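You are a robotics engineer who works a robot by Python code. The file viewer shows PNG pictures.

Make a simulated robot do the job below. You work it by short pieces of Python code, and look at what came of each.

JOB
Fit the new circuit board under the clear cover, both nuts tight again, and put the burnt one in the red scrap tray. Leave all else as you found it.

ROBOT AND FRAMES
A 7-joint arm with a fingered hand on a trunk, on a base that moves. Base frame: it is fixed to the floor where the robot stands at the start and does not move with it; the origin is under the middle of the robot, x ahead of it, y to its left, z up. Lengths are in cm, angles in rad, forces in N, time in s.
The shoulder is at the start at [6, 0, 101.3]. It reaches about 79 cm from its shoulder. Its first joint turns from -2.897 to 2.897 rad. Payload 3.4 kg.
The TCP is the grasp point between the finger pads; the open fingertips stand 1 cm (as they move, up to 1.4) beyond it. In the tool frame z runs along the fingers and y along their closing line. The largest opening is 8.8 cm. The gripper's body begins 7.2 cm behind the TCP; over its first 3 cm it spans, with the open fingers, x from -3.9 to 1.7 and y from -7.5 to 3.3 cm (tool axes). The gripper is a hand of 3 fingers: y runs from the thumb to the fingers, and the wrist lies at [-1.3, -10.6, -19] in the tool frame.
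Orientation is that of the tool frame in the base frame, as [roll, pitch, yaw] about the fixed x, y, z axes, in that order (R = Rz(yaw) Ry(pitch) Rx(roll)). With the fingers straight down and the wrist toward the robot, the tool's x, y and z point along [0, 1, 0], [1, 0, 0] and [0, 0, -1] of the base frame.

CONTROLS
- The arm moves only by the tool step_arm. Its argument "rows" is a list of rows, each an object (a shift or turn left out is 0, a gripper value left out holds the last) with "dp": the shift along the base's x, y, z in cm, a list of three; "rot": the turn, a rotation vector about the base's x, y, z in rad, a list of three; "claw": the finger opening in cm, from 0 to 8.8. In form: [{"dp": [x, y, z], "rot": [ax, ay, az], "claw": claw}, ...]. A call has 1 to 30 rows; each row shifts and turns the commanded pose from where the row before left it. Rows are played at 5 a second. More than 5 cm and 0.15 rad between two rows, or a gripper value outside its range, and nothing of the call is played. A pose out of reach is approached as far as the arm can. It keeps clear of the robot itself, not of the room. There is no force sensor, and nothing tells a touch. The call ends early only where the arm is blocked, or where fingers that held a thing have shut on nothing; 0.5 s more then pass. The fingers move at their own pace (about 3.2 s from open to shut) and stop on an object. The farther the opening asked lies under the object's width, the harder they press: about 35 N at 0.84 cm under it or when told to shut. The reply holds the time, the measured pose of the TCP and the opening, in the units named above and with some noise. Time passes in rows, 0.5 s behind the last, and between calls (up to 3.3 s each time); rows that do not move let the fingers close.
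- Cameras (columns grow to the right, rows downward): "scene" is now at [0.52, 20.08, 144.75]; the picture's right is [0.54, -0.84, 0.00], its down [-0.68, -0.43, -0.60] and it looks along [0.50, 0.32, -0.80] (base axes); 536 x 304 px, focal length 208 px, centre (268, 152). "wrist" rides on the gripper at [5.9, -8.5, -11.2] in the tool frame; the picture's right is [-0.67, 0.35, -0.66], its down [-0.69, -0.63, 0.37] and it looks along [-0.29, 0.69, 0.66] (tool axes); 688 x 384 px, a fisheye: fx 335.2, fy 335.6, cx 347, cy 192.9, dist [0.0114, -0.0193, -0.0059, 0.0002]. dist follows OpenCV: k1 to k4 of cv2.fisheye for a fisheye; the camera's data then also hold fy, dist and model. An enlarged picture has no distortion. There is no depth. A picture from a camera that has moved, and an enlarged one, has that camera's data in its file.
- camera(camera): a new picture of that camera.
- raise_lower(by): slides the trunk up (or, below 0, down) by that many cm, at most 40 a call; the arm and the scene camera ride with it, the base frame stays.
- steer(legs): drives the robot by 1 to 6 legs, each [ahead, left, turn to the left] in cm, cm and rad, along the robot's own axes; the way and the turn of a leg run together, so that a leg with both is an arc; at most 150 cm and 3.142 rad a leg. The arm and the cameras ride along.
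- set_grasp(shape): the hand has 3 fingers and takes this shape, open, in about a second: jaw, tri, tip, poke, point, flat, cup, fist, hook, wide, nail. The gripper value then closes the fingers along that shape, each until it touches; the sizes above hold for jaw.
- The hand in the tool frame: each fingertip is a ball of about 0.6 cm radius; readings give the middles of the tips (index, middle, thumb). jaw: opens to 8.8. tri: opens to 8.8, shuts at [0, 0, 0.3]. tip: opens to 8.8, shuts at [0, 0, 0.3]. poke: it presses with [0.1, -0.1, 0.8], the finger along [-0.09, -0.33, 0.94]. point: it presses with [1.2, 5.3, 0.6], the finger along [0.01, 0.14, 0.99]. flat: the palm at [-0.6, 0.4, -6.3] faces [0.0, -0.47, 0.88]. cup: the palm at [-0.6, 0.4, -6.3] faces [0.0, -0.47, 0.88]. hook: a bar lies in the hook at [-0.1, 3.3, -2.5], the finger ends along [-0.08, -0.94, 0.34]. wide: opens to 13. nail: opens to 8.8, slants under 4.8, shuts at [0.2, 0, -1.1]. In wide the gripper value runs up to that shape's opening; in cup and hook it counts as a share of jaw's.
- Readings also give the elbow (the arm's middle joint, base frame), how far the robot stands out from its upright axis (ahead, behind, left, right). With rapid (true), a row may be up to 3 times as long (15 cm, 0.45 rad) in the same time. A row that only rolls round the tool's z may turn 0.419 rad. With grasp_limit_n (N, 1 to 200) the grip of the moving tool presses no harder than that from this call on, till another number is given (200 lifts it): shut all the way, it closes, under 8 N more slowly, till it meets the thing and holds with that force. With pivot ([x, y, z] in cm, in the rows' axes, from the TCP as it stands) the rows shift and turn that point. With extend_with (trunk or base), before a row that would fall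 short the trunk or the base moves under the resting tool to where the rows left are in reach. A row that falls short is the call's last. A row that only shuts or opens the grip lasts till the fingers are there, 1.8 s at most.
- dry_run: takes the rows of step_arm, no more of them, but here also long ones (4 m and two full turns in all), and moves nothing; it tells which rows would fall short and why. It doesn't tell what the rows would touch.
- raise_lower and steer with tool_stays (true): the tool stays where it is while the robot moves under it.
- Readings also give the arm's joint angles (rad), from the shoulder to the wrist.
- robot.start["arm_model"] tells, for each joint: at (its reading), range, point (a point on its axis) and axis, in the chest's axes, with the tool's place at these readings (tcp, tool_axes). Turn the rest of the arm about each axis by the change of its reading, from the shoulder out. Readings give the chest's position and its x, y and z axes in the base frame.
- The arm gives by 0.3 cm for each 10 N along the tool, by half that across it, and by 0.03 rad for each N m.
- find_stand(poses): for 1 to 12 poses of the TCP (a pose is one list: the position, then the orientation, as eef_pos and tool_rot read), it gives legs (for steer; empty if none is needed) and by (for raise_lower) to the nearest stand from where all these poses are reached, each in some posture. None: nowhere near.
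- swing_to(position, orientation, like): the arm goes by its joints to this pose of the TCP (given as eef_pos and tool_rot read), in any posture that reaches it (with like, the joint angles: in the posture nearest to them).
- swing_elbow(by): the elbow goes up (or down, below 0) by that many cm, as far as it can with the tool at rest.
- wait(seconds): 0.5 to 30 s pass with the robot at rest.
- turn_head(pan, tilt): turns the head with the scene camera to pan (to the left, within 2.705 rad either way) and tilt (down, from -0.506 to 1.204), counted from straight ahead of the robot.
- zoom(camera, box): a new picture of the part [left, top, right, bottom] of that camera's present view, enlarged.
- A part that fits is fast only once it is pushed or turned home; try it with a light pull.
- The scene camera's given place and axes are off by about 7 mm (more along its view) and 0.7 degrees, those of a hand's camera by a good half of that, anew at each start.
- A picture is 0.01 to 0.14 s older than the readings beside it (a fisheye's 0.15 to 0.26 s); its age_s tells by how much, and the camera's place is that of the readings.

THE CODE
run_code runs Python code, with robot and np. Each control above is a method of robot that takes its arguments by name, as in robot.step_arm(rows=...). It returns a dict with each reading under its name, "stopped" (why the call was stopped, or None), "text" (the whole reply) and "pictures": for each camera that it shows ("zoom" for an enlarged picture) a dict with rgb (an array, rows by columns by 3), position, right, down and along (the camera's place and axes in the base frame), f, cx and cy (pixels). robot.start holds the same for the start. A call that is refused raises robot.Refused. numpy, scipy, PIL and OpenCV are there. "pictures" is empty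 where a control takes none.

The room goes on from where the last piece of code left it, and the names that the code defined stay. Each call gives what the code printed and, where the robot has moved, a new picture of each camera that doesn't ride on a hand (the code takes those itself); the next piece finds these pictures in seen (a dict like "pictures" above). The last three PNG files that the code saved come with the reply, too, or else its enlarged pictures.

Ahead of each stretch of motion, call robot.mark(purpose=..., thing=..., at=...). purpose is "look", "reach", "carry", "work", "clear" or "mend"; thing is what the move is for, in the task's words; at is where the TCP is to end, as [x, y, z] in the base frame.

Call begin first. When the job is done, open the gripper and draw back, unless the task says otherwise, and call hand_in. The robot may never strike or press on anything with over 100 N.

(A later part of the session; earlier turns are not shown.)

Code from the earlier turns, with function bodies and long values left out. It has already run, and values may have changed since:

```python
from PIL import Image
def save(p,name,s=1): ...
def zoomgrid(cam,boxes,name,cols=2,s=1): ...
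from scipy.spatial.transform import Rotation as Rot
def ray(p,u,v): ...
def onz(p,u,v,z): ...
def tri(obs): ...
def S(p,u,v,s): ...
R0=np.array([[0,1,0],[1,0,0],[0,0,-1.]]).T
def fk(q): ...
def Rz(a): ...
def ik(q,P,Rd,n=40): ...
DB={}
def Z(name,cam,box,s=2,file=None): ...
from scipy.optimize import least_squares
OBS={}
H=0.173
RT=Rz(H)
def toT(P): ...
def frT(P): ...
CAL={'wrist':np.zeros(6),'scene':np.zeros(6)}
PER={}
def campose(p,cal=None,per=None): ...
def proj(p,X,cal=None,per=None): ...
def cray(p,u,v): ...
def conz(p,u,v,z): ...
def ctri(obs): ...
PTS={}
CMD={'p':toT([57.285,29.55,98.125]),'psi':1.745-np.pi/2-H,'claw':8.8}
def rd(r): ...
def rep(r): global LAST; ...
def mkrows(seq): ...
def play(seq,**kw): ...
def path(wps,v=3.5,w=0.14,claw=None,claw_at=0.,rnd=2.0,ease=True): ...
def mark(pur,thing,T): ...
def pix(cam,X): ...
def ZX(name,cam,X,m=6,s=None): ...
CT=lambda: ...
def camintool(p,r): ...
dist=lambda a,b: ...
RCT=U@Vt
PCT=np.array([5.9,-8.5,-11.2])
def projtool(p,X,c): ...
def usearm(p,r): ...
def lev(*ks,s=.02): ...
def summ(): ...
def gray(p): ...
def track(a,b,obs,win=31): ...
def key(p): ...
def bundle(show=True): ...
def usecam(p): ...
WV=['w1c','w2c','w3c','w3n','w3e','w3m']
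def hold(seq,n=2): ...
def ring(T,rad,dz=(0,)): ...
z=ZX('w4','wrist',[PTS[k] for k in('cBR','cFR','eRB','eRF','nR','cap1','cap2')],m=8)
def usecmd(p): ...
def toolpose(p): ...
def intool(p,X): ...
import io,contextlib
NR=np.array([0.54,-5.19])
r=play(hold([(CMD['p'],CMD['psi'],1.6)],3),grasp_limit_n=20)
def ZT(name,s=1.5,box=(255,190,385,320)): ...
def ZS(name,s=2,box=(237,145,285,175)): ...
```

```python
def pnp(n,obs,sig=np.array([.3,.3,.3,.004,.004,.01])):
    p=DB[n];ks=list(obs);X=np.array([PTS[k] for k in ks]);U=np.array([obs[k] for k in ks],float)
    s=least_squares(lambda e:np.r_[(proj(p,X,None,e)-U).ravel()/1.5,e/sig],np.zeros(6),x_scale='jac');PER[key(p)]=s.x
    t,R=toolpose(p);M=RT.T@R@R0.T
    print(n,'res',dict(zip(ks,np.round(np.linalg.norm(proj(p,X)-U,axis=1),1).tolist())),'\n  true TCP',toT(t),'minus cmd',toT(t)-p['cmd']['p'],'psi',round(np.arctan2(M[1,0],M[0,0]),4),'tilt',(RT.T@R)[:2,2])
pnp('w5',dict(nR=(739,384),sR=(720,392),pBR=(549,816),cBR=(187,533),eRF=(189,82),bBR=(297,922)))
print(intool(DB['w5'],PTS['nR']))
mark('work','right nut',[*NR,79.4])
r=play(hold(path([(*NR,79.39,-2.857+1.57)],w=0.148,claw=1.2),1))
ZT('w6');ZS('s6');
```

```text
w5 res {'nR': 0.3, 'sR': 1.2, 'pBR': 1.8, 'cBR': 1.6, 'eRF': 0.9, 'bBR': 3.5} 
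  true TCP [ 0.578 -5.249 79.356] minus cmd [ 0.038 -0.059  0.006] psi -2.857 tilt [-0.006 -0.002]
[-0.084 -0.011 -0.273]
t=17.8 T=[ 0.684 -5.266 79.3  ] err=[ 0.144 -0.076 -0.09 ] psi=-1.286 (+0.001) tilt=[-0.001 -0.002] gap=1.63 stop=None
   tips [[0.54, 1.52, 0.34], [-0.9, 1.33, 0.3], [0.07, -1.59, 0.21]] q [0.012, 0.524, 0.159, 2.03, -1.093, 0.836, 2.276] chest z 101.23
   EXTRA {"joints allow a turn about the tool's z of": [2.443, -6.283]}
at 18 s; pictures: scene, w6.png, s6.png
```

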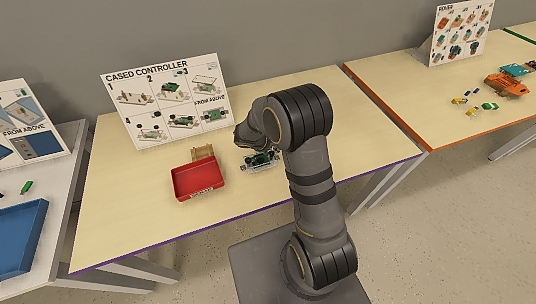

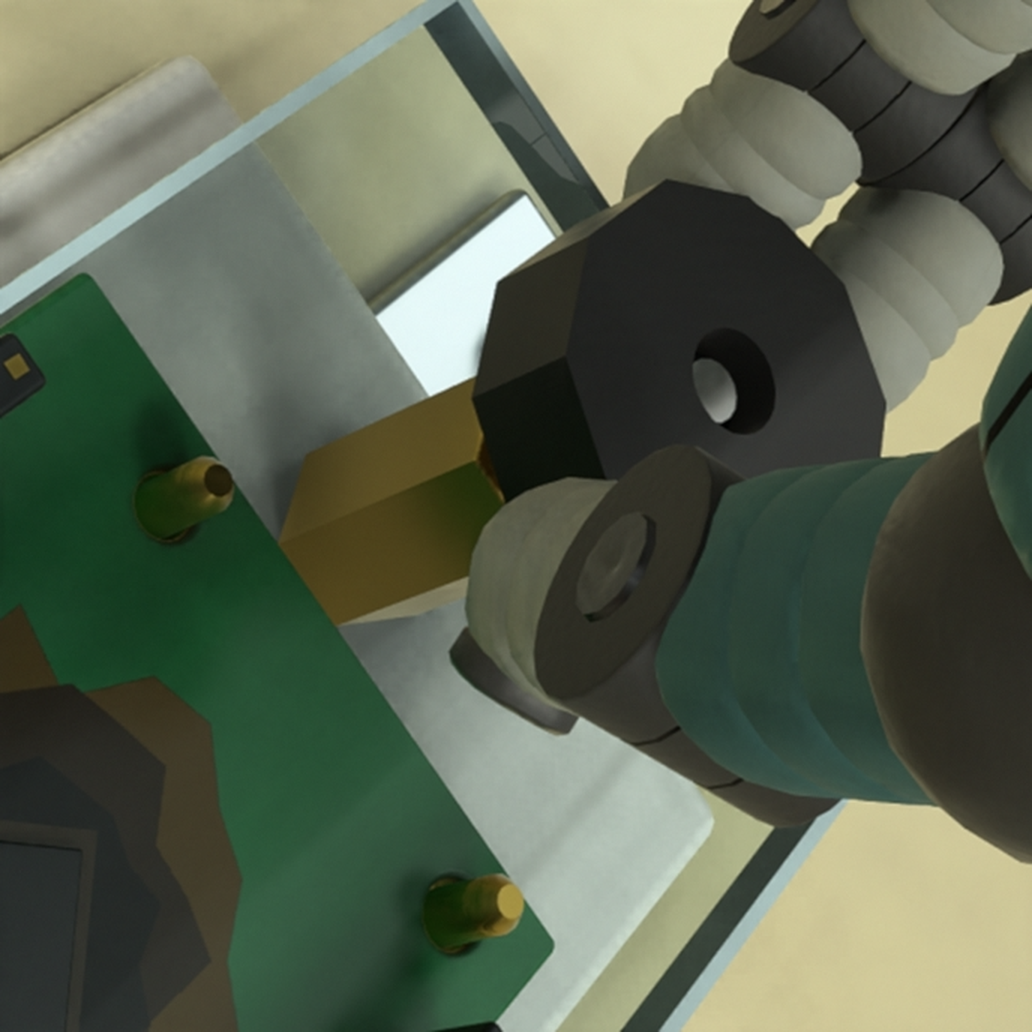

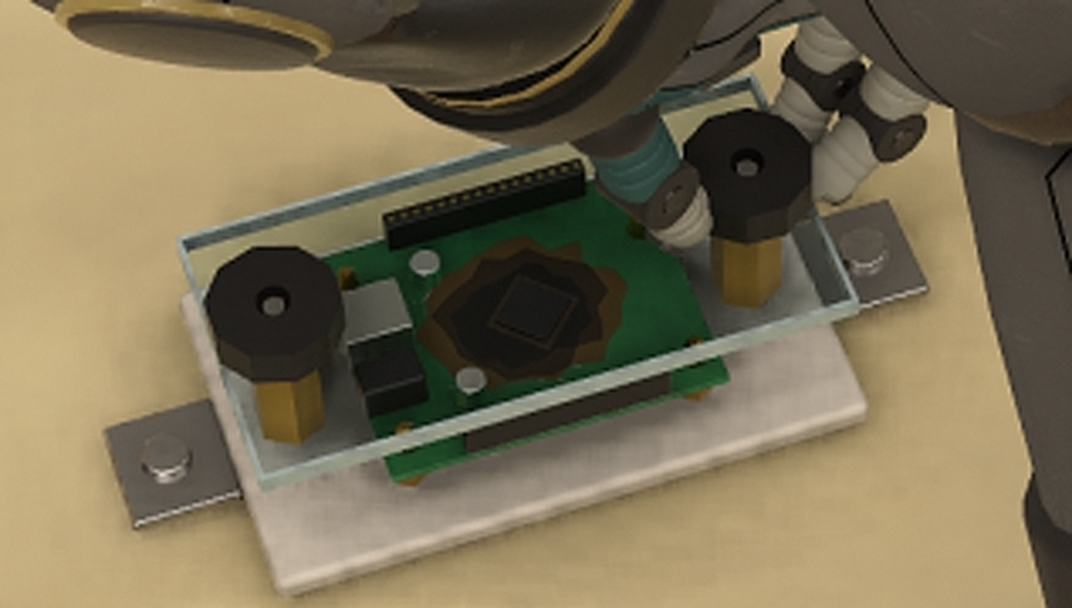

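```python
seq=hold(path([(*NR,79.5,1.86)],w=0.14),1);print(len(seq),robot.dry_run(rows=mkrows(seq))['text'][:100])
r=play(seq)
ZT('w7');
```

```text
26 every row is in reach
fingertips at the last pose, as now bent (base frame): [[62.6, 39.3, 79.1], [6
t=23.2 T=[ 0.703 -5.27  79.36 ] err=[ 0.163 -0.08  -0.14 ] psi=1.862 (+0.002) tilt=[0.001 0.005] gap=1.6 stop=None
   tips [[0.39, 1.57, 0.4], [-0.91, 1.38, 0.28], [0.07, -1.59, 0.21]] q [0.606, 0.853, 0.384, 1.494, -2.878, -1.223, 0.848] chest z 101.28
   EXTRA {"joints allow a turn about the tool's z of": [5.585, -4.014]}
at 23 s; pictures: scene, w7.png
```

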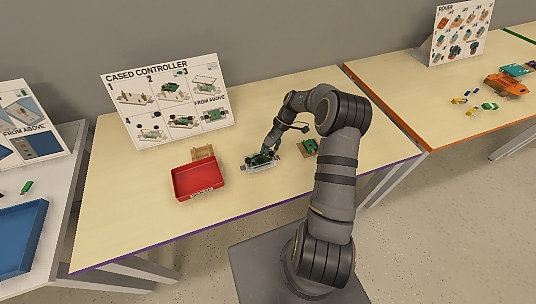

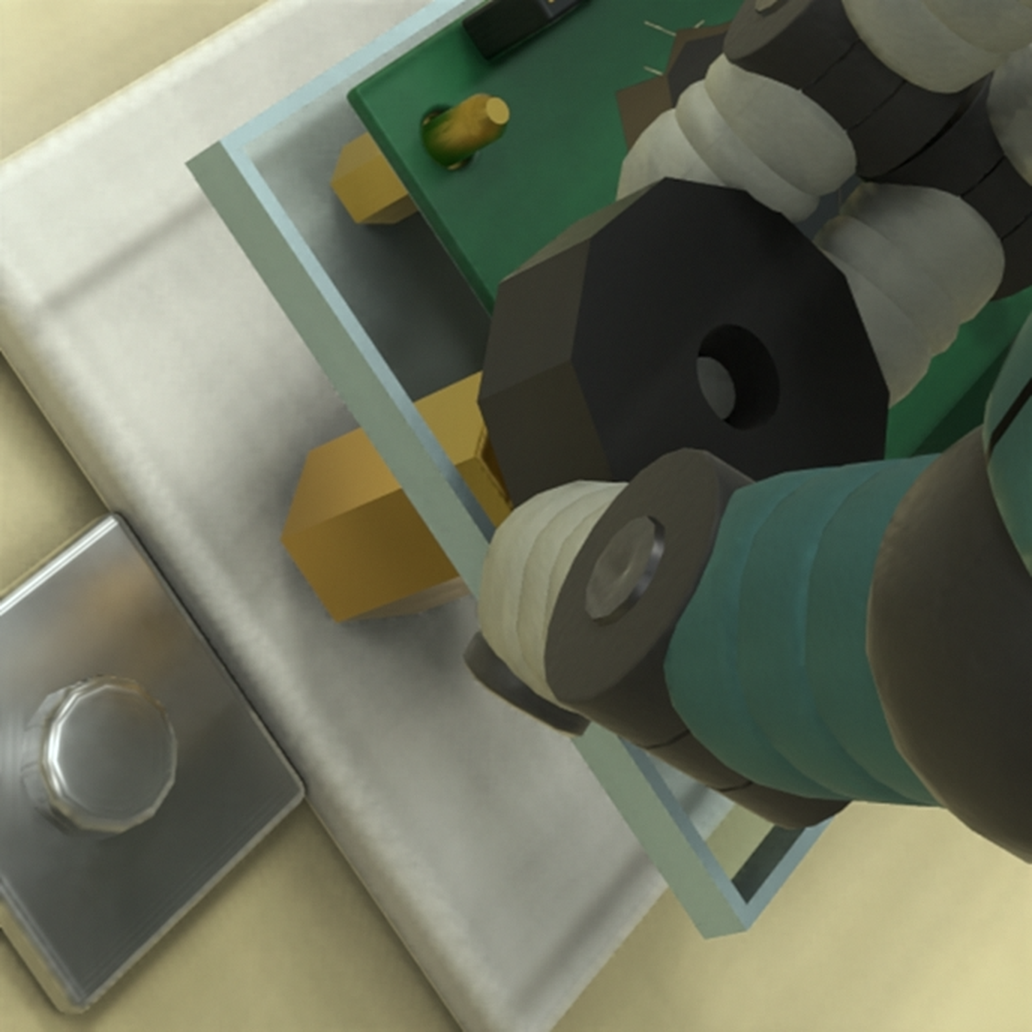

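```python
seq=hold(path([(*NR,79.72,3.7)],w=0.14),1);print(len(seq),robot.dry_run(rows=mkrows(seq))['text'][:100])
r=play(seq)
ZT('w8',1);
```

```text
16 every row is in reach
fingertips at the last pose, as now bent (base frame): [[62.7, 36.9, 79.3], [6
t=26.6 T=[ 0.524 -5.309 79.58 ] err=[-0.016 -0.119 -0.14 ] psi=3.697 (-0.003) tilt=[-0.002  0.005] gap=1.61 stop=None
   tips [[0.74, 1.38, 0.37], [-0.92, 1.3, 0.29], [0.07, -1.59, 0.21]] q [-0.536, 1.035, -0.771, 1.391, -2.878, -1.463, -0.78] chest z 101.22
   EXTRA {"joints allow a turn about the tool's z of": [6.283, -2.094]}
at 27 s; pictures: scene, w8.png
```

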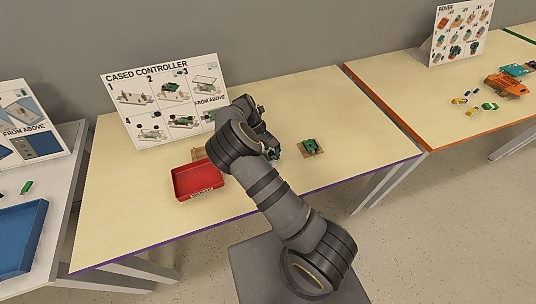

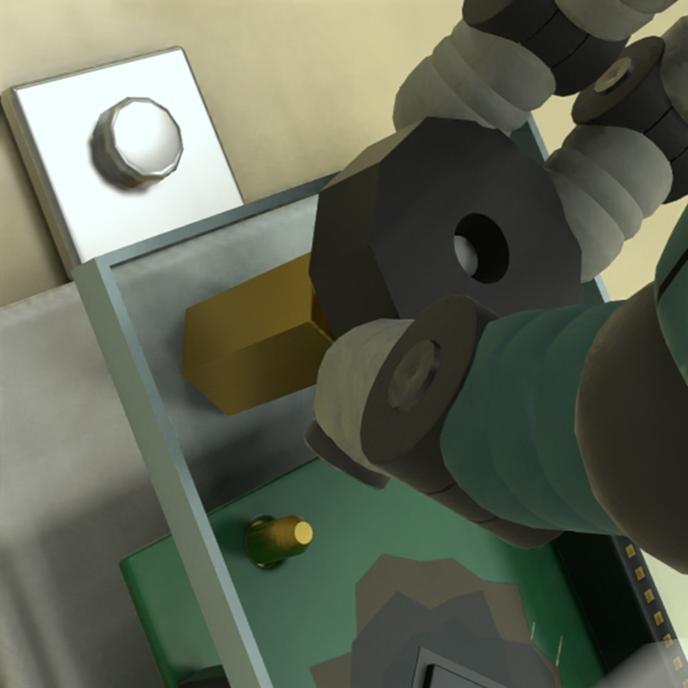

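```python
seq=hold(path([(*NR,79.75,5.3)],w=0.14),1);print(len(seq),robot.dry_run(rows=mkrows(seq))['text'][:100])
r=play(seq);print(r['elbow'])
ZT('w9',1);
```

```text
15 every row is in reach
fingertips at the last pose, as now bent (base frame): [[65.1, 37.6, 79.4], [6
t=29.7 T=[ 0.591 -5.331 79.55 ] err=[ 0.051 -0.141 -0.2  ] psi=5.298 (-0.002) tilt=[ 0.001 -0.006] gap=1.63 stop=None
   tips [[0.5, 1.56, 0.32], [-0.92, 1.3, 0.29], [0.2, -1.48, 0.17]] q [-1.124, 0.892, -1.145, 2.162, -2.559, -0.312, -2.419] chest z 101.19
   EXTRA {"joints allow a turn about the tool's z of": [5.934, -0.524]}
[32.25, 55.86, 116.35]
at 30 s; pictures: scene, w9.png
```

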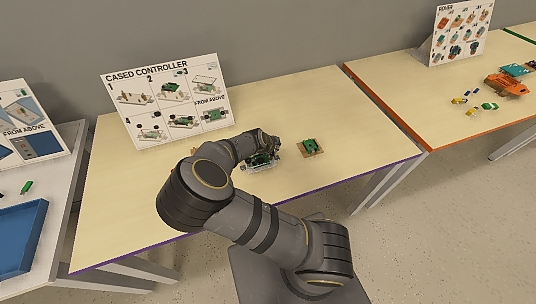

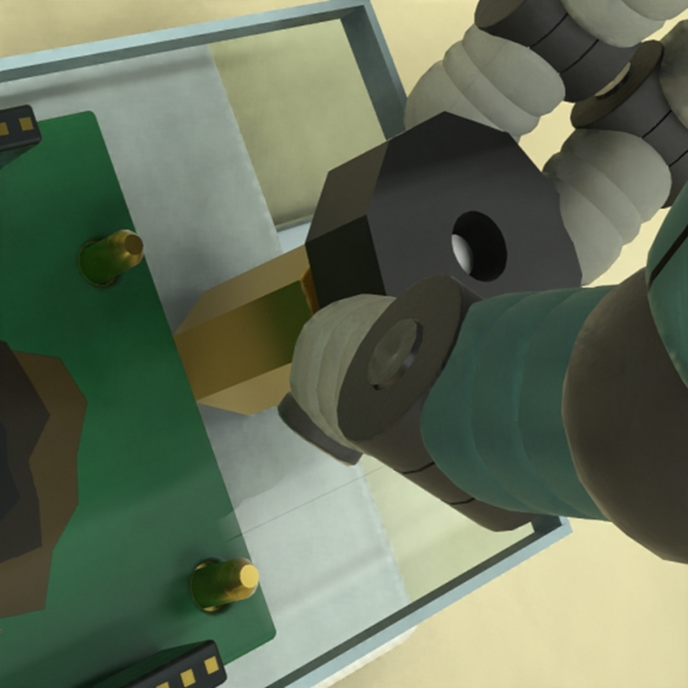

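```python
def roll(to,w=0.3,claw=None):
    return path([(*CMD['p'],to)],w=w,claw=claw)
mark('work','right nut',[*NR,79.5])
seq=[(CMD['p'].copy(),CMD['psi'],4.4)]+roll(5.3-12*np.pi/5-0.15,w=0.31);print(len(seq),robot.dry_run(rows=mkrows(seq))['text'][:100])
r=play(seq)
r=play(hold(path([(*NR,79.5,CMD['psi'])]),1))
ZT('w10',1.5);
```

```text
28 every row is in reach
fingertips at the last pose, as now bent (base frame): [[63.1, 36.7, 79.3], [6
t=36.8 T=[ 0.592 -5.21  79.62 ] err=[ 0.052 -0.02  -0.13 ] psi=-2.388 (+0.002) tilt=[-0.003 -0.001] gap=4.21 stop=None
   tips [[0.51, 2.8, 0.3], [-1.0, 2.74, 0.34], [0.02, -2.87, 0.3]] q [-0.403, 0.878, -0.475, 1.478, -0.07, 1.342, 2.414] chest z 101.19
   EXTRA {"joints allow a turn about the tool's z of": [1.222, -6.283]}
t=37.3 T=[ 0.721 -5.283 79.46 ] err=[ 0.181 -0.093 -0.04 ] psi=-2.386 (+0.004) tilt=[-0.003  0.001] gap=4.21 stop=None
   tips [[0.51, 2.8, 0.3], [-1.0, 2.74, 0.34], [0.02, -2.87, 0.3]] q [-0.403, 0.881, -0.473, 1.48, -0.068, 1.335, 2.414] chest z 101.19
   EXTRA {"joints allow a turn about the tool's z of": [1.222, -6.283]}
at 37 s; pictures: scene, w10.png
```

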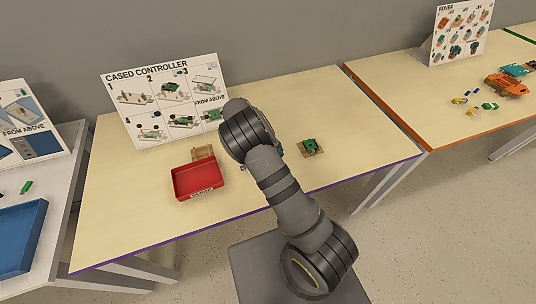

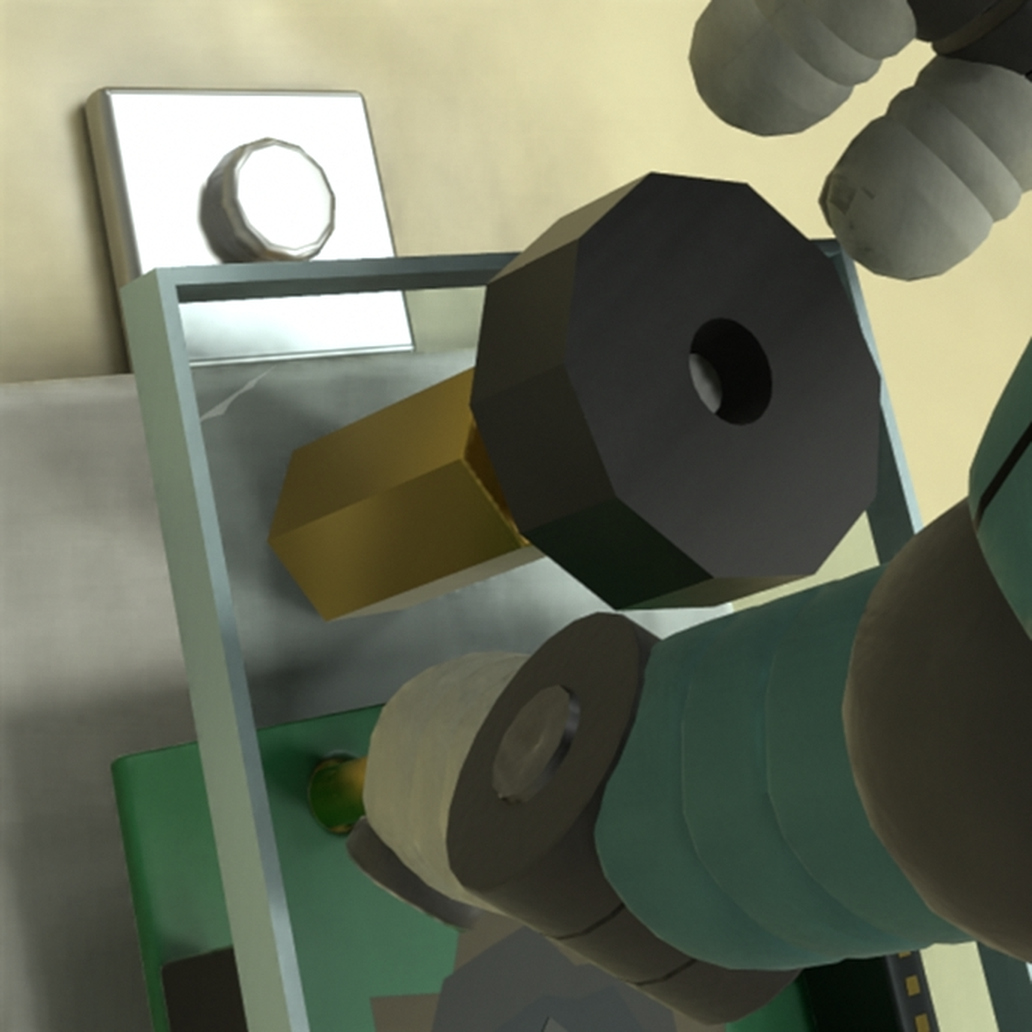

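```python
r=play(hold([(CMD['p'].copy(),CMD['psi'],1.3)],1),grasp_limit_n=18)
P2=CMD['psi']
r=play(hold(path([(*NR,79.75,P2+1.9)],w=0.14),1))
ZT('w11',1);
```

```text
t=38.8 T=[ 0.752 -5.339 79.55 ] err=[ 0.212 -0.149  0.05 ] psi=-2.384 (+0.006) tilt=[-0.003  0.001] gap=2.14 stop=None
   tips [[0.62, 1.5, 0.2], [-0.84, 1.49, 0.27], [0.13, -1.49, 0.15]] q [-0.401, 0.883, -0.473, 1.475, -0.068, 1.337, 2.414] chest z 101.19
   EXTRA {"joints allow a turn about the tool's z of": [1.222, -6.283]}
t=42.6 T=[ 0.727 -5.426 79.36 ] err=[ 0.187 -0.236 -0.39 ] psi=-0.485 (+0.005) tilt=[-0.001 -0.003] gap=2.08 stop=None
   tips [[0.62, 1.5, 0.2], [-0.84, 1.49, 0.27], [0.13, -1.49, 0.15]] q [-1.007, 0.738, -1.108, 2.297, -1.147, -0.271, 1.904] chest z 101.24
   EXTRA {"joints allow a turn about the tool's z of": [3.142, -6.283]}
at 43 s; pictures: scene, w11.png
```

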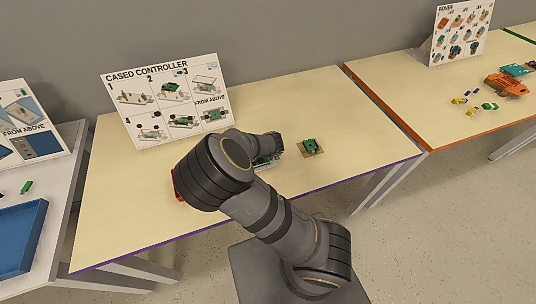

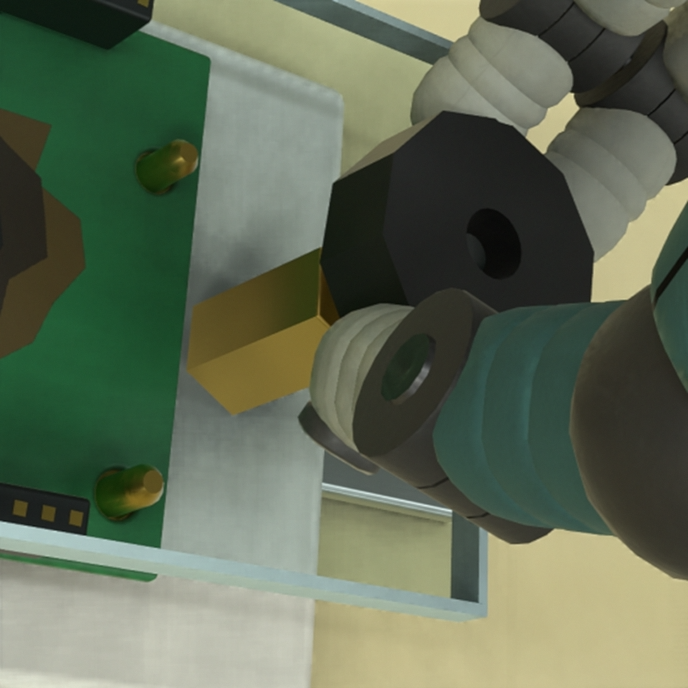

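```python
seq=hold(path([(*NR,79.77,P2+5.1)],w=0.145),1);print(len(seq),robot.dry_run(rows=mkrows(seq))['text'][:100])
r=play(seq)
ZT('w12',1);
```

```text
25 every row is in reach
fingertips at the last pose, as now bent (base frame): [[62.0, 38.0, 79.5], [6
t=47.9 T=[ 0.766 -5.26  79.51 ] err=[ 0.226 -0.07  -0.26 ] psi=2.711 (+0.001) tilt=[0.001 0.001] gap=2.06 stop=None
   tips [[0.62, 1.5, 0.2], [-0.84, 1.49, 0.27], [0.12, -1.53, 0.17]] q [-0.368, 1.213, -0.967, 1.22, -2.272, -1.819, -0.182] chest z 101.23
   EXTRA {"joints allow a turn about the tool's z of": [6.283, -3.142]}
at 48 s; pictures: scene, w12.png
```

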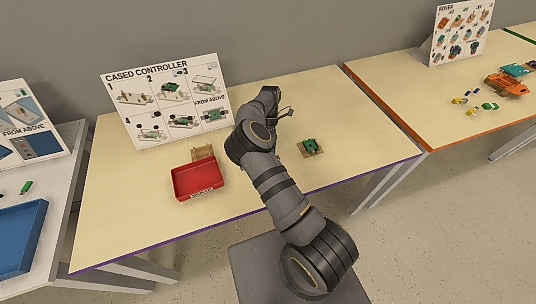

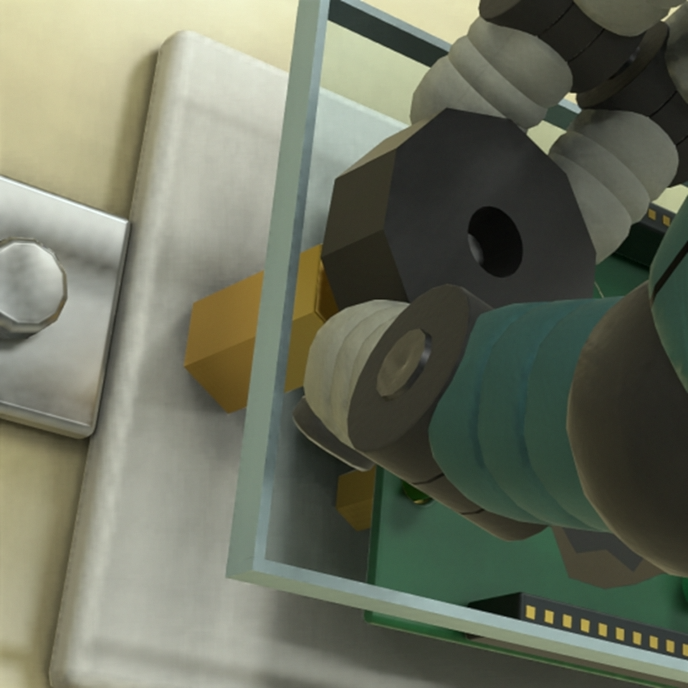

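```python
seq=hold(path([(*NR,79.85,5.55)],w=0.145),1);print(len(seq),robot.dry_run(rows=mkrows(seq))['text'][:100])
r=play(seq)
ZT('w13',1);
```

```text
23 every row is in reach
fingertips at the last pose, as now bent (base frame): [[65.2, 37.9, 79.5], [6
t=52.7 T=[ 0.704 -5.148 79.58 ] err=[ 0.164  0.042 -0.27 ] psi=5.558 (+0.008) tilt=[-0.002 -0.003] gap=2.05 stop=None
   tips [[0.62, 1.5, 0.2], [-0.84, 1.49, 0.27], [0.12, -1.53, 0.17]] q [-0.969, 0.67, -0.995, 2.244, -2.578, -0.075, -2.761] chest z 101.19
   EXTRA {"joints allow a turn about the tool's z of": [6.109, -0.175]}
at 53 s; pictures: scene, w13.png
```

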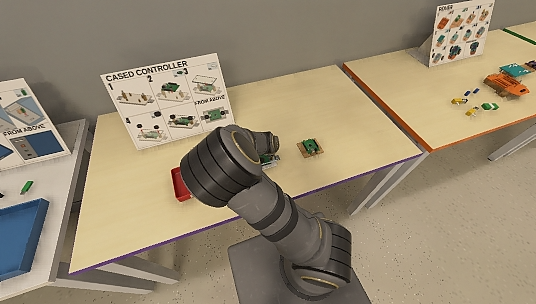

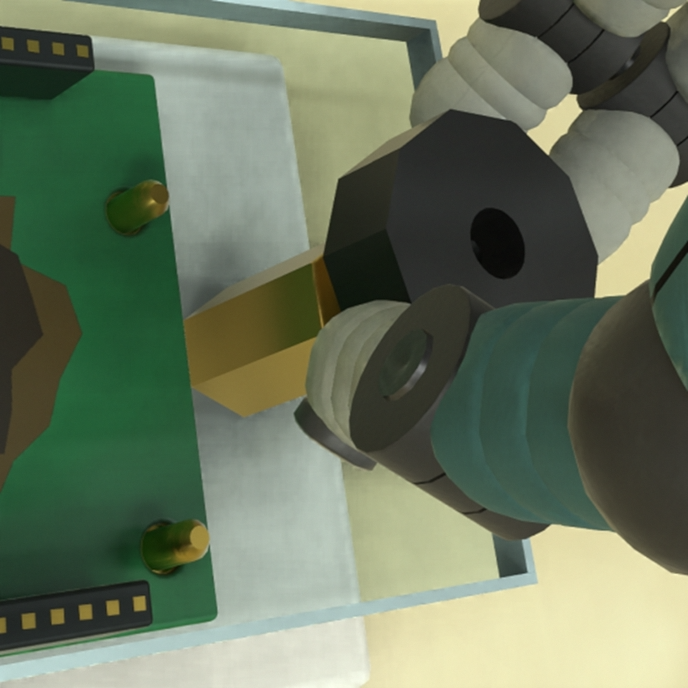

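```python
def rollseq(p0,psi0,to,w=0.3,dz0=0.,dz1=0.,claw0=None,claw1=None):
    """eased pure roll; dz0 is made in the first row, dz1 in the last"""
    D=to-psi0;sg=np.sign(D);ramp=[0.1,0.2] if w>.22 else [0.1]
    mid=abs(D)-2*sum(ramp);n=int(np.ceil(mid/w));st=ramp+[mid/n]*n+ramp[::-1]
    p=np.array(p0,float);a=psi0;out=[]
    for i,s in enumerate(st):
        a+=sg*s;p=p+[0,0,dz0 if i==0 else dz1 if i==len(st)-1 else 0]
        out.append((p.copy(),a,claw0 if i==0 else claw1 if i==len(st)-1 else None))
    return out
def regrip(to,z,lim=18):
    seq=[(CMD['p'].copy(),CMD['psi'],4.3)]+rollseq(CMD['p'],CMD['psi'],to,w=0.34,dz1=z-CMD['p'][2])
    seq=hold(seq,1);seq.append((seq[-1][0],seq[-1][1],1.3))
    t=robot.dry_run(rows=mkrows(seq))['text'];assert t.startswith('every'),t
    return play(seq,grasp_limit_n=lim)
def turn(to,dz0=0.,dz1=0.,w=0.25,h=1):
    seq=hold(rollseq(CMD['p'],CMD['psi'],to,w=w,dz0=dz0,dz1=dz1),h)
    t=robot.dry_run(rows=mkrows(seq))['text'];assert t.startswith('every'),t
    return play(seq)
mark('work','right nut',[*NR,79.95])
regrip(5.55-13*np.pi/5,79.66);P3=CMD['psi']
turn(P3+3.6,dz0=0.22,dz1=0.1)
ZT('w14',1);
```

```text
t=61.5 T=[ 0.653 -5.21  79.53 ] err=[ 0.113 -0.02  -0.13 ] psi=-2.615 (+0.003) tilt=[-0.007  0.003] gap=1.79 stop=None
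   tips [[0.4, 1.44, 0.33], [-0.82, 1.29, 0.26], [-0.09, -1.58, 0.18]] q [-0.375, 0.951, -0.52, 1.374, 0.073, 1.459, 2.515] chest z 101.14
   EXTRA {"joints allow a turn about the tool's z of": [1.047, -6.283]}
t=65.5 T=[ 0.644 -5.32  79.61 ] err=[ 0.104 -0.13  -0.37 ] psi=0.982 (+0.000) tilt=[ 0.002 -0.004] gap=1.73 stop=None
   tips [[0.4, 1.44, 0.33], [-1.02, 1.28, 0.28], [0.03, -1.55, 0.23]] q [-0.503, 0.955, -1.084, 1.948, -1.517, -1.367, 0.803] chest z 101.27
   EXTRA {"joints allow a turn about the tool's z of": [4.712, -4.887]}
at 65 s; pictures: scene, w14.png
```

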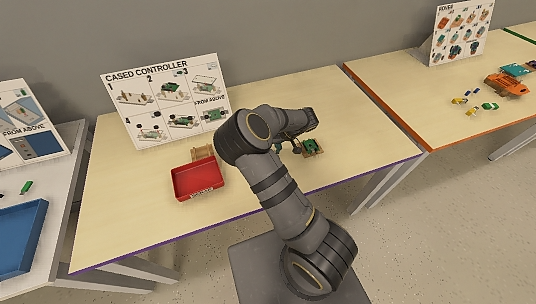

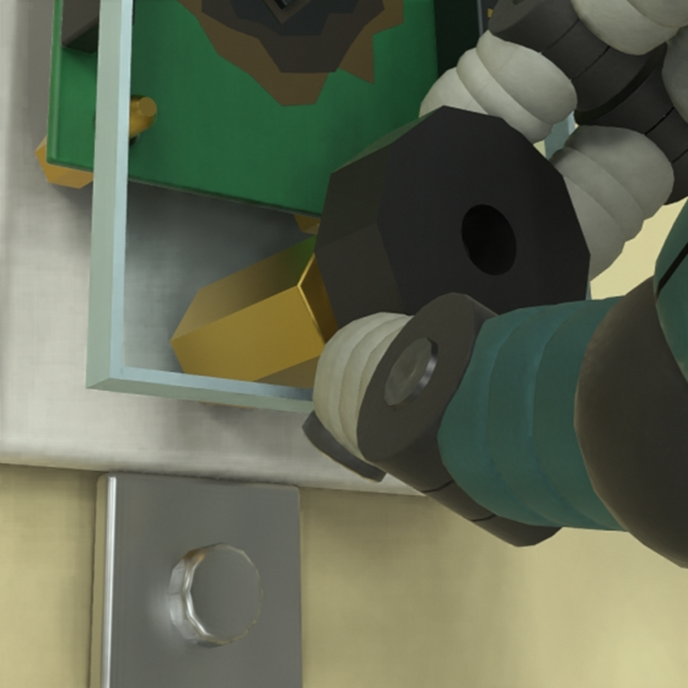

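```python
def nutz(n,uv,xy):
    o,d=cray(DB[n],*uv);c=frT([*xy,0]);t=np.dot(c[:2]-o[:2],d[:2])/np.dot(d[:2],d[:2]);return toT(o+t*d)
pnp('w14',dict(cFR=(109,388),pFR=(146,107),bFR=(53,162)));print(nutz('w14',(489,239),toT(PTS['sR'])[:2]))
turn(5.5,dz0=0,dz1=0.04)
ZT('w15',1);
```

```text
w14 res {'cFR': 1.1, 'pFR': 1.6, 'bFR': 1.1} 
  true TCP [ 0.767 -5.083 79.312] minus cmd [ 0.227  0.107 -0.668] psi 0.9767 tilt [ 0.001 -0.006]
[ 0.544 -5.098 79.868]
t=70.0 T=[ 0.708 -5.362 79.68 ] err=[ 0.168 -0.172 -0.34 ] psi=5.499 (-0.001) tilt=[ 0.003 -0.007] gap=1.64 stop=None
   tips [[0.4, 1.44, 0.33], [-1.04, 1.19, 0.23], [0.15, -1.64, 0.18]] q [-1.021, 0.719, -1.047, 2.231, -2.592, -0.127, -2.662] chest z 101.31
   EXTRA {"joints allow a turn about the tool's z of": [6.109, -0.349]}
at 70 s; pictures: scene, w15.png
```

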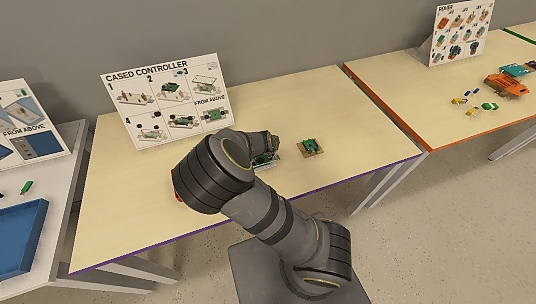

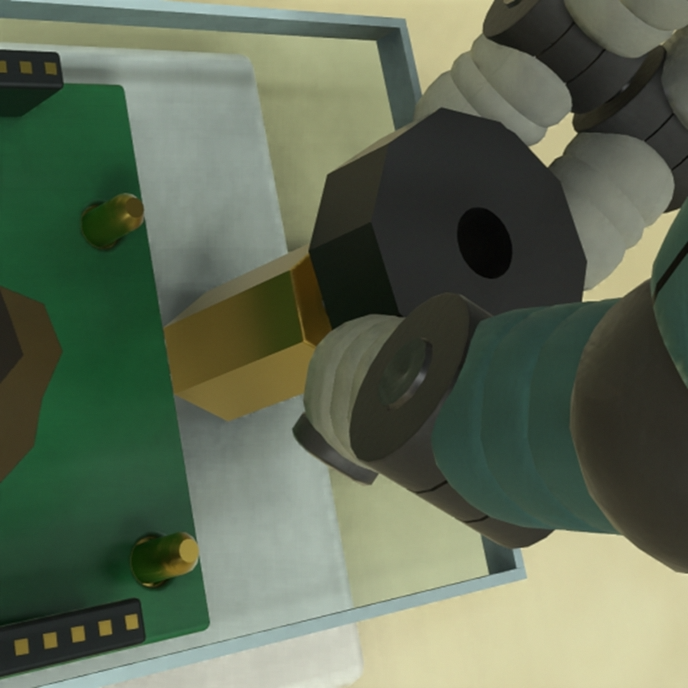

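```python
xy=toT(PTS['sR'])[:2];print(toT(PTS['nR']))
pnp('w6',dict(pBR=(218,479),pFR=(507,903),bBR=(89,274),bFR=(555,946),cBR=(466,-10)));print(nutz('w6',(734,381),xy))
pnp('w9',dict(pBR=(133,244),pFR=(248,576),bBR=(93,112),bFR=(276,636),cBR=(368,-3),cFR=(571,531)));print(nutz('w9',(479,246),xy))
pnp('w13',dict(pBR=(156,194),pFR=(198,537),bBR=(154,76),bFR=(217,620),cBR=(437,21),cFR=(537,584)));print(nutz('w13',(498,243),xy))
pnp('w15',dict(pBR=(132,207),pFR=(188,549),bBR=(122,87),bFR=(210,627),cBR=(406,19),cFR=(526,577)));print(nutz('w15',(485,242),xy))
zoomgrid('scene',[[114,82,156,112]],'a.png',cols=1,s=2);
```

```text
[ 0.567 -5.164 79.629]
w6 res {'pBR': 1.7, 'pFR': 0.3, 'bBR': 2.5, 'bFR': 1.9, 'cBR': 2.6} 
  true TCP [ 0.649 -5.157 79.407] minus cmd [0.109 0.033 0.017] psi -1.3012 tilt [ 0.002 -0.001]
[ 0.592 -5.166 79.66 ]
w9 res {'pBR': 0.7, 'pFR': 0.4, 'bBR': 0.7, 'bFR': 2.3, 'cBR': 0.8, 'cFR': 2.3} 
  true TCP [ 0.529 -5.184 79.538] minus cmd [-0.011  0.006 -0.212] psi -0.9935 tilt [ 0.002 -0.006]
[ 0.579 -5.159 79.756]
w13 res {'pBR': 2.7, 'pFR': 1.6, 'bBR': 2.0, 'bFR': 2.7, 'cBR': 1.6, 'cFR': 1.7} 
  true TCP [ 0.565 -5.174 79.442] minus cmd [ 0.025  0.016 -0.408] psi -0.7351 tilt [-0. -0.]
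[ 0.572 -5.159 79.887]
w15 res {'pBR': 1.9, 'pFR': 1.4, 'bBR': 1.6, 'bFR': 1.8, 'cBR': 2.2, 'cFR': 1.3} 
  true TCP [ 0.532 -5.267 79.636] minus cmd [-0.008 -0.077 -0.384] psi -0.7875 tilt [ 0.004 -0.006]
[ 0.571 -5.16  80.014]
at 70 s; pictures: a.png
```

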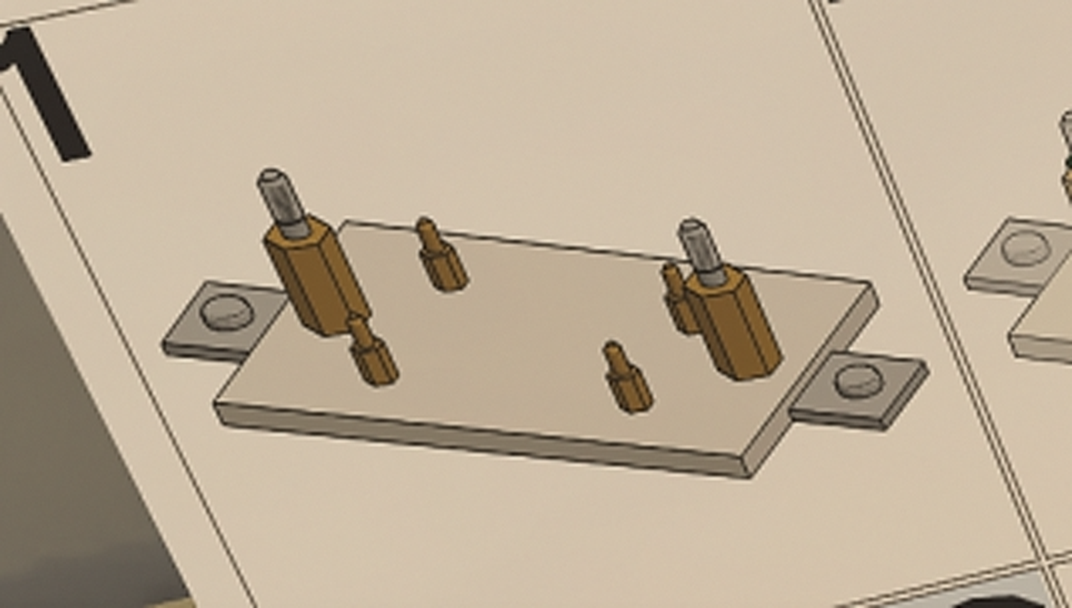

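```python
def regrip(to,z,lim=18):
    seq=[(CMD['p'].copy(),CMD['psi'],4.3)]+rollseq(CMD['p'],CMD['psi'],to,w=0.39,dz1=z-CMD['p'][2])
    seq=hold(seq,1);seq.append((seq[-1][0],seq[-1][1],1.3))
    t=robot.dry_run(rows=mkrows(seq))['text'];assert t.startswith('every'),t
    return play(seq,grasp_limit_n=lim)
turnsR=3.82
mark('work','right nut',[*NR,80.1])
regrip(5.5-13*np.pi/5,79.35+0.1*turnsR);P3=CMD['psi']
turn(P3+2.2,dz0=0.15,dz1=0.1,w=0.33)
ZT('w16',1);
```

```text
t=78.1 T=[ 0.792 -5.519 79.58 ] err=[ 0.252 -0.329 -0.152] psi=-2.665 (+0.003) tilt=[ 0.002 -0.003] gap=2.12 stop=None
   tips [[0.47, 1.36, 0.32], [-0.89, 1.46, 0.17], [0.15, -1.64, 0.18]] q [-0.353, 0.949, -0.508, 1.361, 0.082, 1.473, 2.555] chest z 101.22
   EXTRA {"joints allow a turn about the tool's z of": [1.047, -6.283]}
t=80.7 T=[ 0.778 -5.131 79.84 ] err=[ 0.238  0.059 -0.142] psi=-0.461 (+0.007) tilt=[ 0.003 -0.002] gap=1.71 stop=None
   tips [[0.47, 1.36, 0.32], [-0.9, 1.49, 0.31], [0.01, -1.58, 0.25]] q [-0.99, 0.698, -1.096, 2.3, -1.138, -0.258, 1.847] chest z 101.23
   EXTRA {"joints allow a turn about the tool's z of": [3.142, -6.283]}
at 81 s; pictures: scene, w16.png
```

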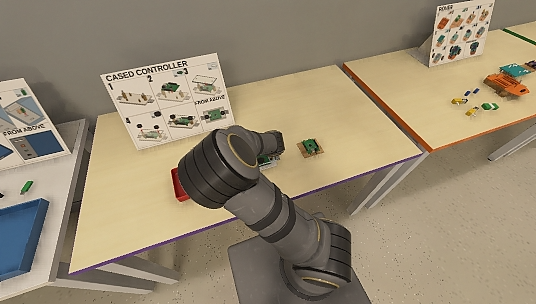

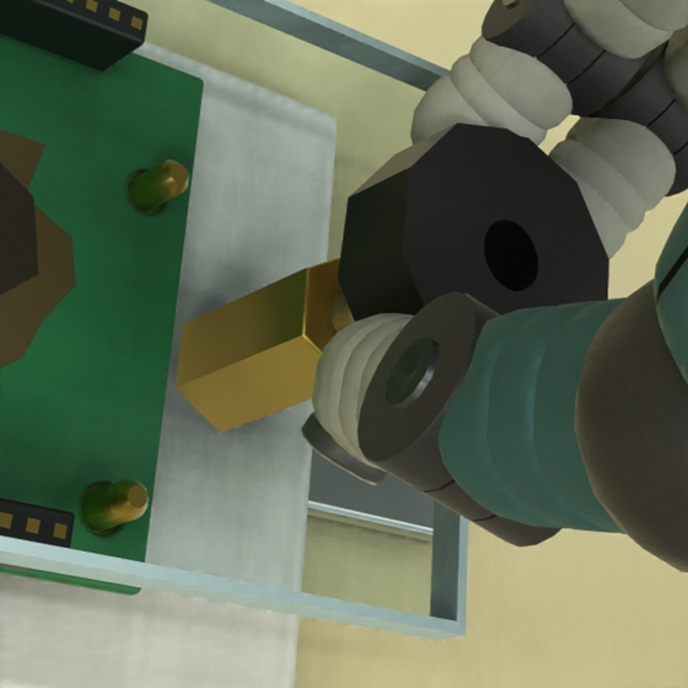

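```python
pnp('w16',dict(pBR=(177,173),pFR=(136,496),bBR=(203,80),bFR=(140,594),cFR=(465,633)));print(nutz('w16',(511,255),xy))
def show(n,s=2,gam=0.55,crop=None,file=None):
    im=(255*(DB[n]['rgb']/255.)**gam).astype('uint8');im=Image.fromarray(im).resize((int(im.shape[1]*s),int(im.shape[0]*s)),Image.LANCZOS)
    if crop: im=im.crop(crop)
    im.save(file or n+'.png')
show('w16',1.5)
```

```text
w16 res {'pBR': 1.1, 'pFR': 1.1, 'bBR': 1.3, 'bFR': 2.6, 'cFR': 1.5} 
  true TCP [ 0.629 -5.059 79.79 ] minus cmd [ 0.089  0.131 -0.192] psi -0.4667 tilt [ 0.005 -0.001]
[ 0.542 -5.177 80.261]
at 81 s; pictures: w16.png
```

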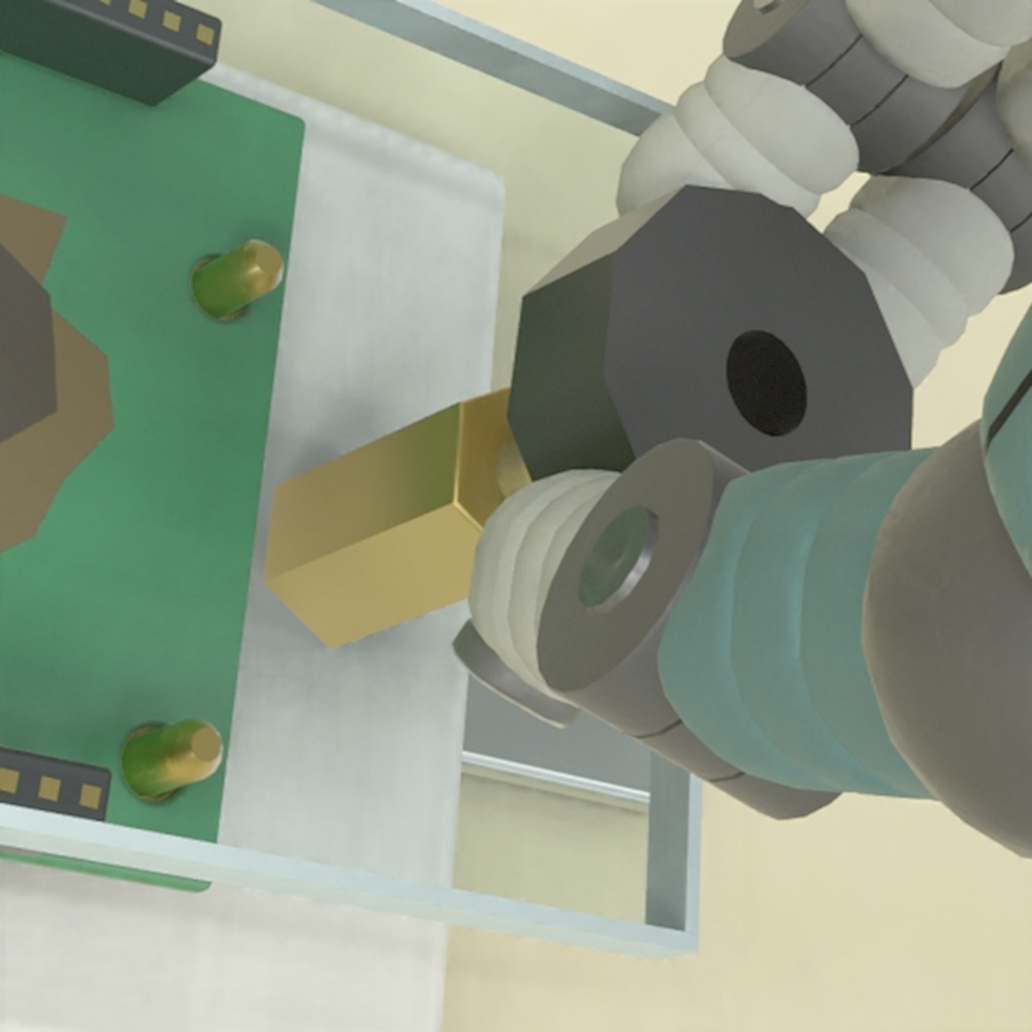

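```python
a=toT(conz(DB['w4'],746,338,PTS['nR'][2]));print('nut bottom',nutz('w4',(677,372),a[:2]),a)
print('ear bottom',nutz('w4',(235,212),toT(PTS['eRB'])[:2]),toT(PTS['eRB']))
print('cover bottom',nutz('w4',(386,496),toT(PTS['cBR'])[:2]),toT(PTS['cBR']))
print('ear bottom',nutz('s1c',(193,636),toT(PTS['eLF'])[:2]),toT(PTS['eLF']))
mark('carry','right nut',[-8,-6,76.1])
r=play(hold(path([(0.5,-5.22,80.55,CMD['psi']+0.15)],v=0.25),1))
ZT('w17',1);
```

```text
nut bottom [ 1.6   -5.937 78.732] [ 1.598 -5.948 79.629]
ear bottom [ 1.678 -8.637 75.048] [ 1.678 -8.646 75.269]
cover bottom [ 3.449 -6.416 77.935] [ 3.447 -6.426 78.32 ]
ear bottom [-0.349  7.736 75.116] [-0.348  7.744 75.277]
t=82.3 T=[ 0.57  -5.338 80.33 ] err=[ 0.07  -0.118 -0.22 ] psi=-0.314 (+0.004) tilt=[ 0.001 -0.001] gap=1.9 stop=None
   tips [[0.47, 1.36, 0.32], [-0.9, 1.49, 0.31], [-0.23, -1.52, 0.29]] q [-0.995, 0.728, -1.168, 2.316, -1.127, -0.417, 1.698] chest z 101.2
   EXTRA {"joints allow a turn about the tool's z of": [0.175, -6.109]}
at 82 s; pictures: scene, w17.png
```

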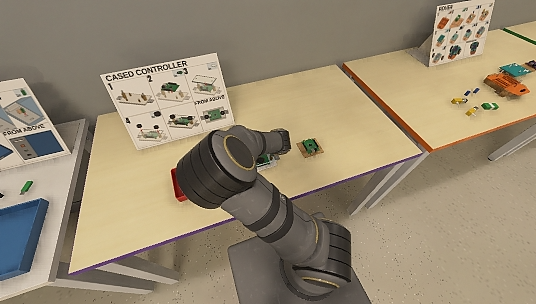

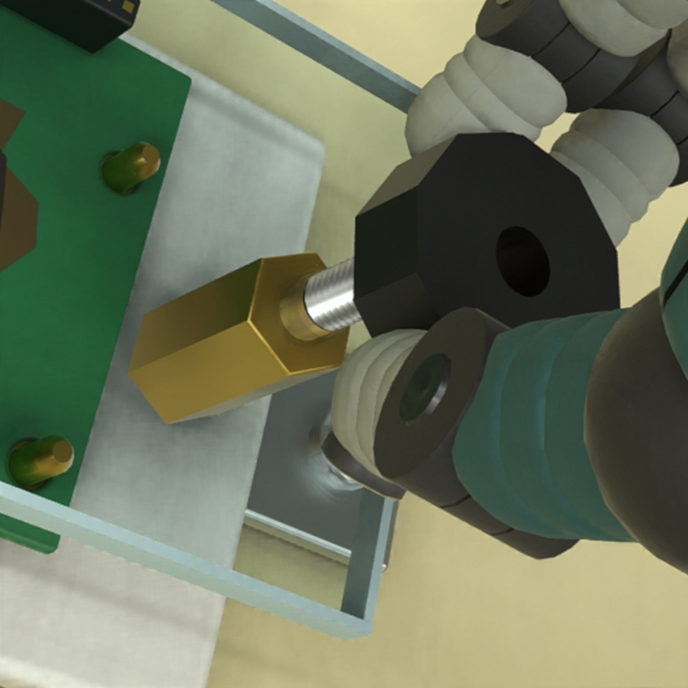

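```python
def go(seq,**kw):
    t=robot.dry_run(rows=mkrows(seq))['text'];assert t.startswith('every'),t
    return play(seq,**kw)
ps=CMD['psi']
seq=path([(0.5,-5.22,82.3,ps),(-7.5,-5.2,82,-1.2),(-7.5,-5.2,77.3,-1.4)],v=2.2,w=0.12,rnd=1.2)
r=go(hold(seq,1))
ZT('w18',1.5);show('w18',1.5)
```

```text
t=85.0 T=[-7.468 -5.385 77.13 ] err=[ 0.032 -0.185 -0.17 ] psi=-1.396 (+0.004) tilt=[ 0.    -0.002] gap=1.85 stop=None
   tips [[0.47, 1.36, 0.32], [-0.88, 1.48, 0.17], [0.08, -1.49, 0.25]] q [-0.82, 0.541, -0.663, 2.313, -0.682, 0.531, 2.239] chest z 101.24
   EXTRA {"joints allow a turn about the tool's z of": [2.618, -0.524]}
at 85 s; pictures: scene, w18.png
```

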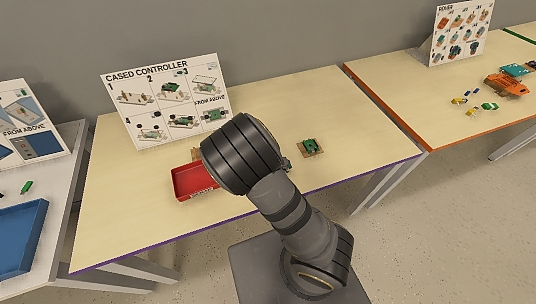

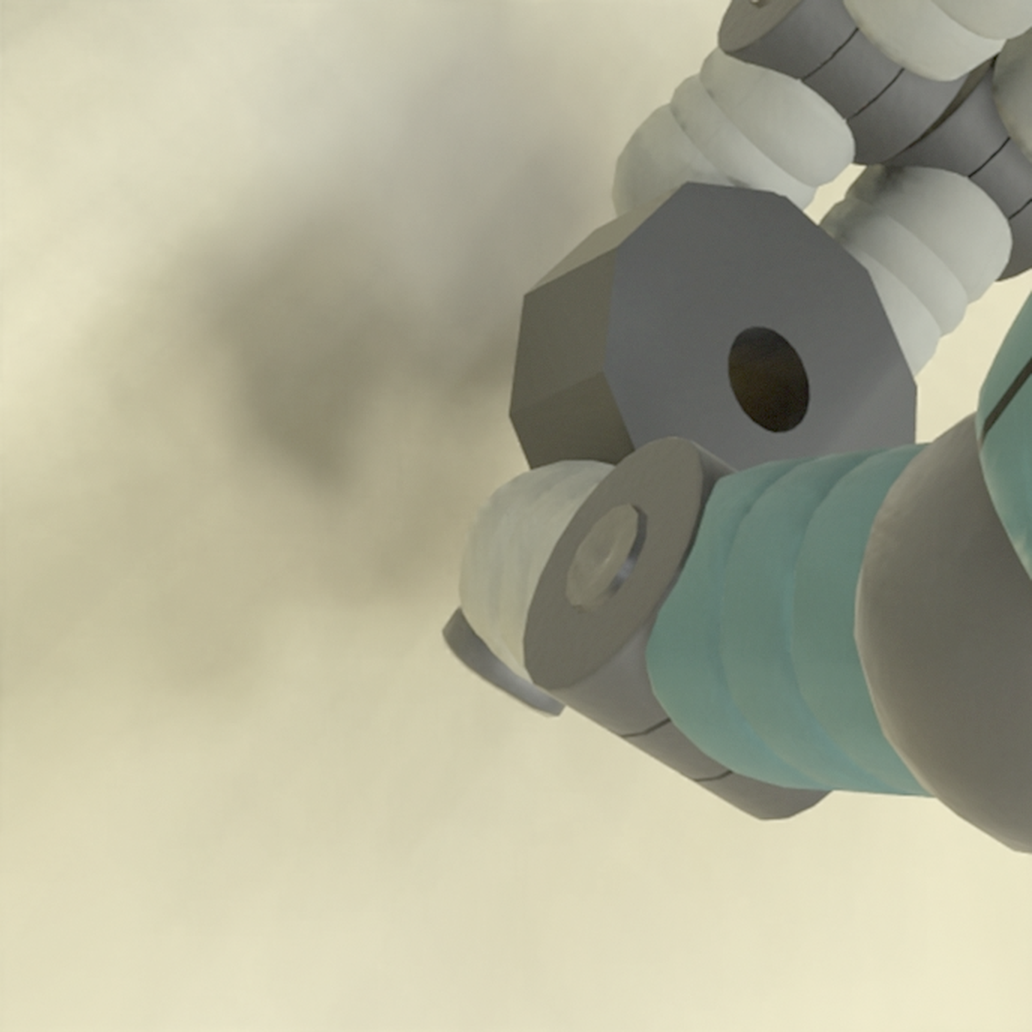

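```python
r=go(hold(path([(-7.5,-5.2,76.03,-1.4)],v=0.6),1))
mark('clear','right nut',[-7.5,-5.2,80])
r=go([(CMD['p'].copy(),CMD['psi'],4.1)])
ZT('w19',1)
NL=toT(PTS['sL'])[:2];print(NL)
mark('reach','left nut',[*NL,79.42])
r=go(hold(path([(-7.5,-5.2,82,-1.5),(*NL,82.5,-2.75),(*NL,81.3,-2.857)],v=3,w=0.145,rnd=3),2))
ZT('w20',1.5,box=(225,200,375,350));
```

```text
t=86.1 T=[-7.3   -5.465 75.96 ] err=[ 0.2   -0.265 -0.07 ] psi=-1.394 (+0.006) tilt=[ 0.    -0.002] gap=1.84 stop=None
   tips [[0.47, 1.36, 0.32], [-0.88, 1.48, 0.17], [0.08, -1.49, 0.25]] q [-0.812, 0.593, -0.649, 2.299, -0.675, 0.496, 2.258] chest z 101.25
   EXTRA {"joints allow a turn about the tool's z of": [2.618, -0.698]}
t=88.1 T=[-7.288 -5.457 75.93 ] err=[ 0.212 -0.257 -0.1  ] psi=-1.394 (+0.006) tilt=[ 0.    -0.002] gap=3.71 stop=None
   tips [[0.5, 2.39, 0.3], [-0.84, 2.51, 0.32], [0.08, -2.26, 0.18]] q [-0.812, 0.593, -0.649, 2.299, -0.675, 0.494, 2.258] chest z 101.24
   EXTRA {"joints allow a turn about the tool's z of": [2.618, -0.698]}
[0.763 4.243]
t=91.3 T=[ 0.913  4.003 81.22 ] err=[ 0.149 -0.241 -0.08 ] psi=-2.852 (+0.005) tilt=[-0.001  0.004] gap=4.07 stop=None
   tips [[0.49, 2.6, 0.31], [-0.87, 2.69, 0.33], [0.05, -2.69, 0.3]] q [-0.492, 0.99, -0.538, 1.236, 0.29, 1.656, 2.805] chest z 101.24
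   EXTRA {"joints allow a turn about the tool's z of": [0.524, -6.283]}
at 91 s; pictures: scene, w19.png, w20.png
```

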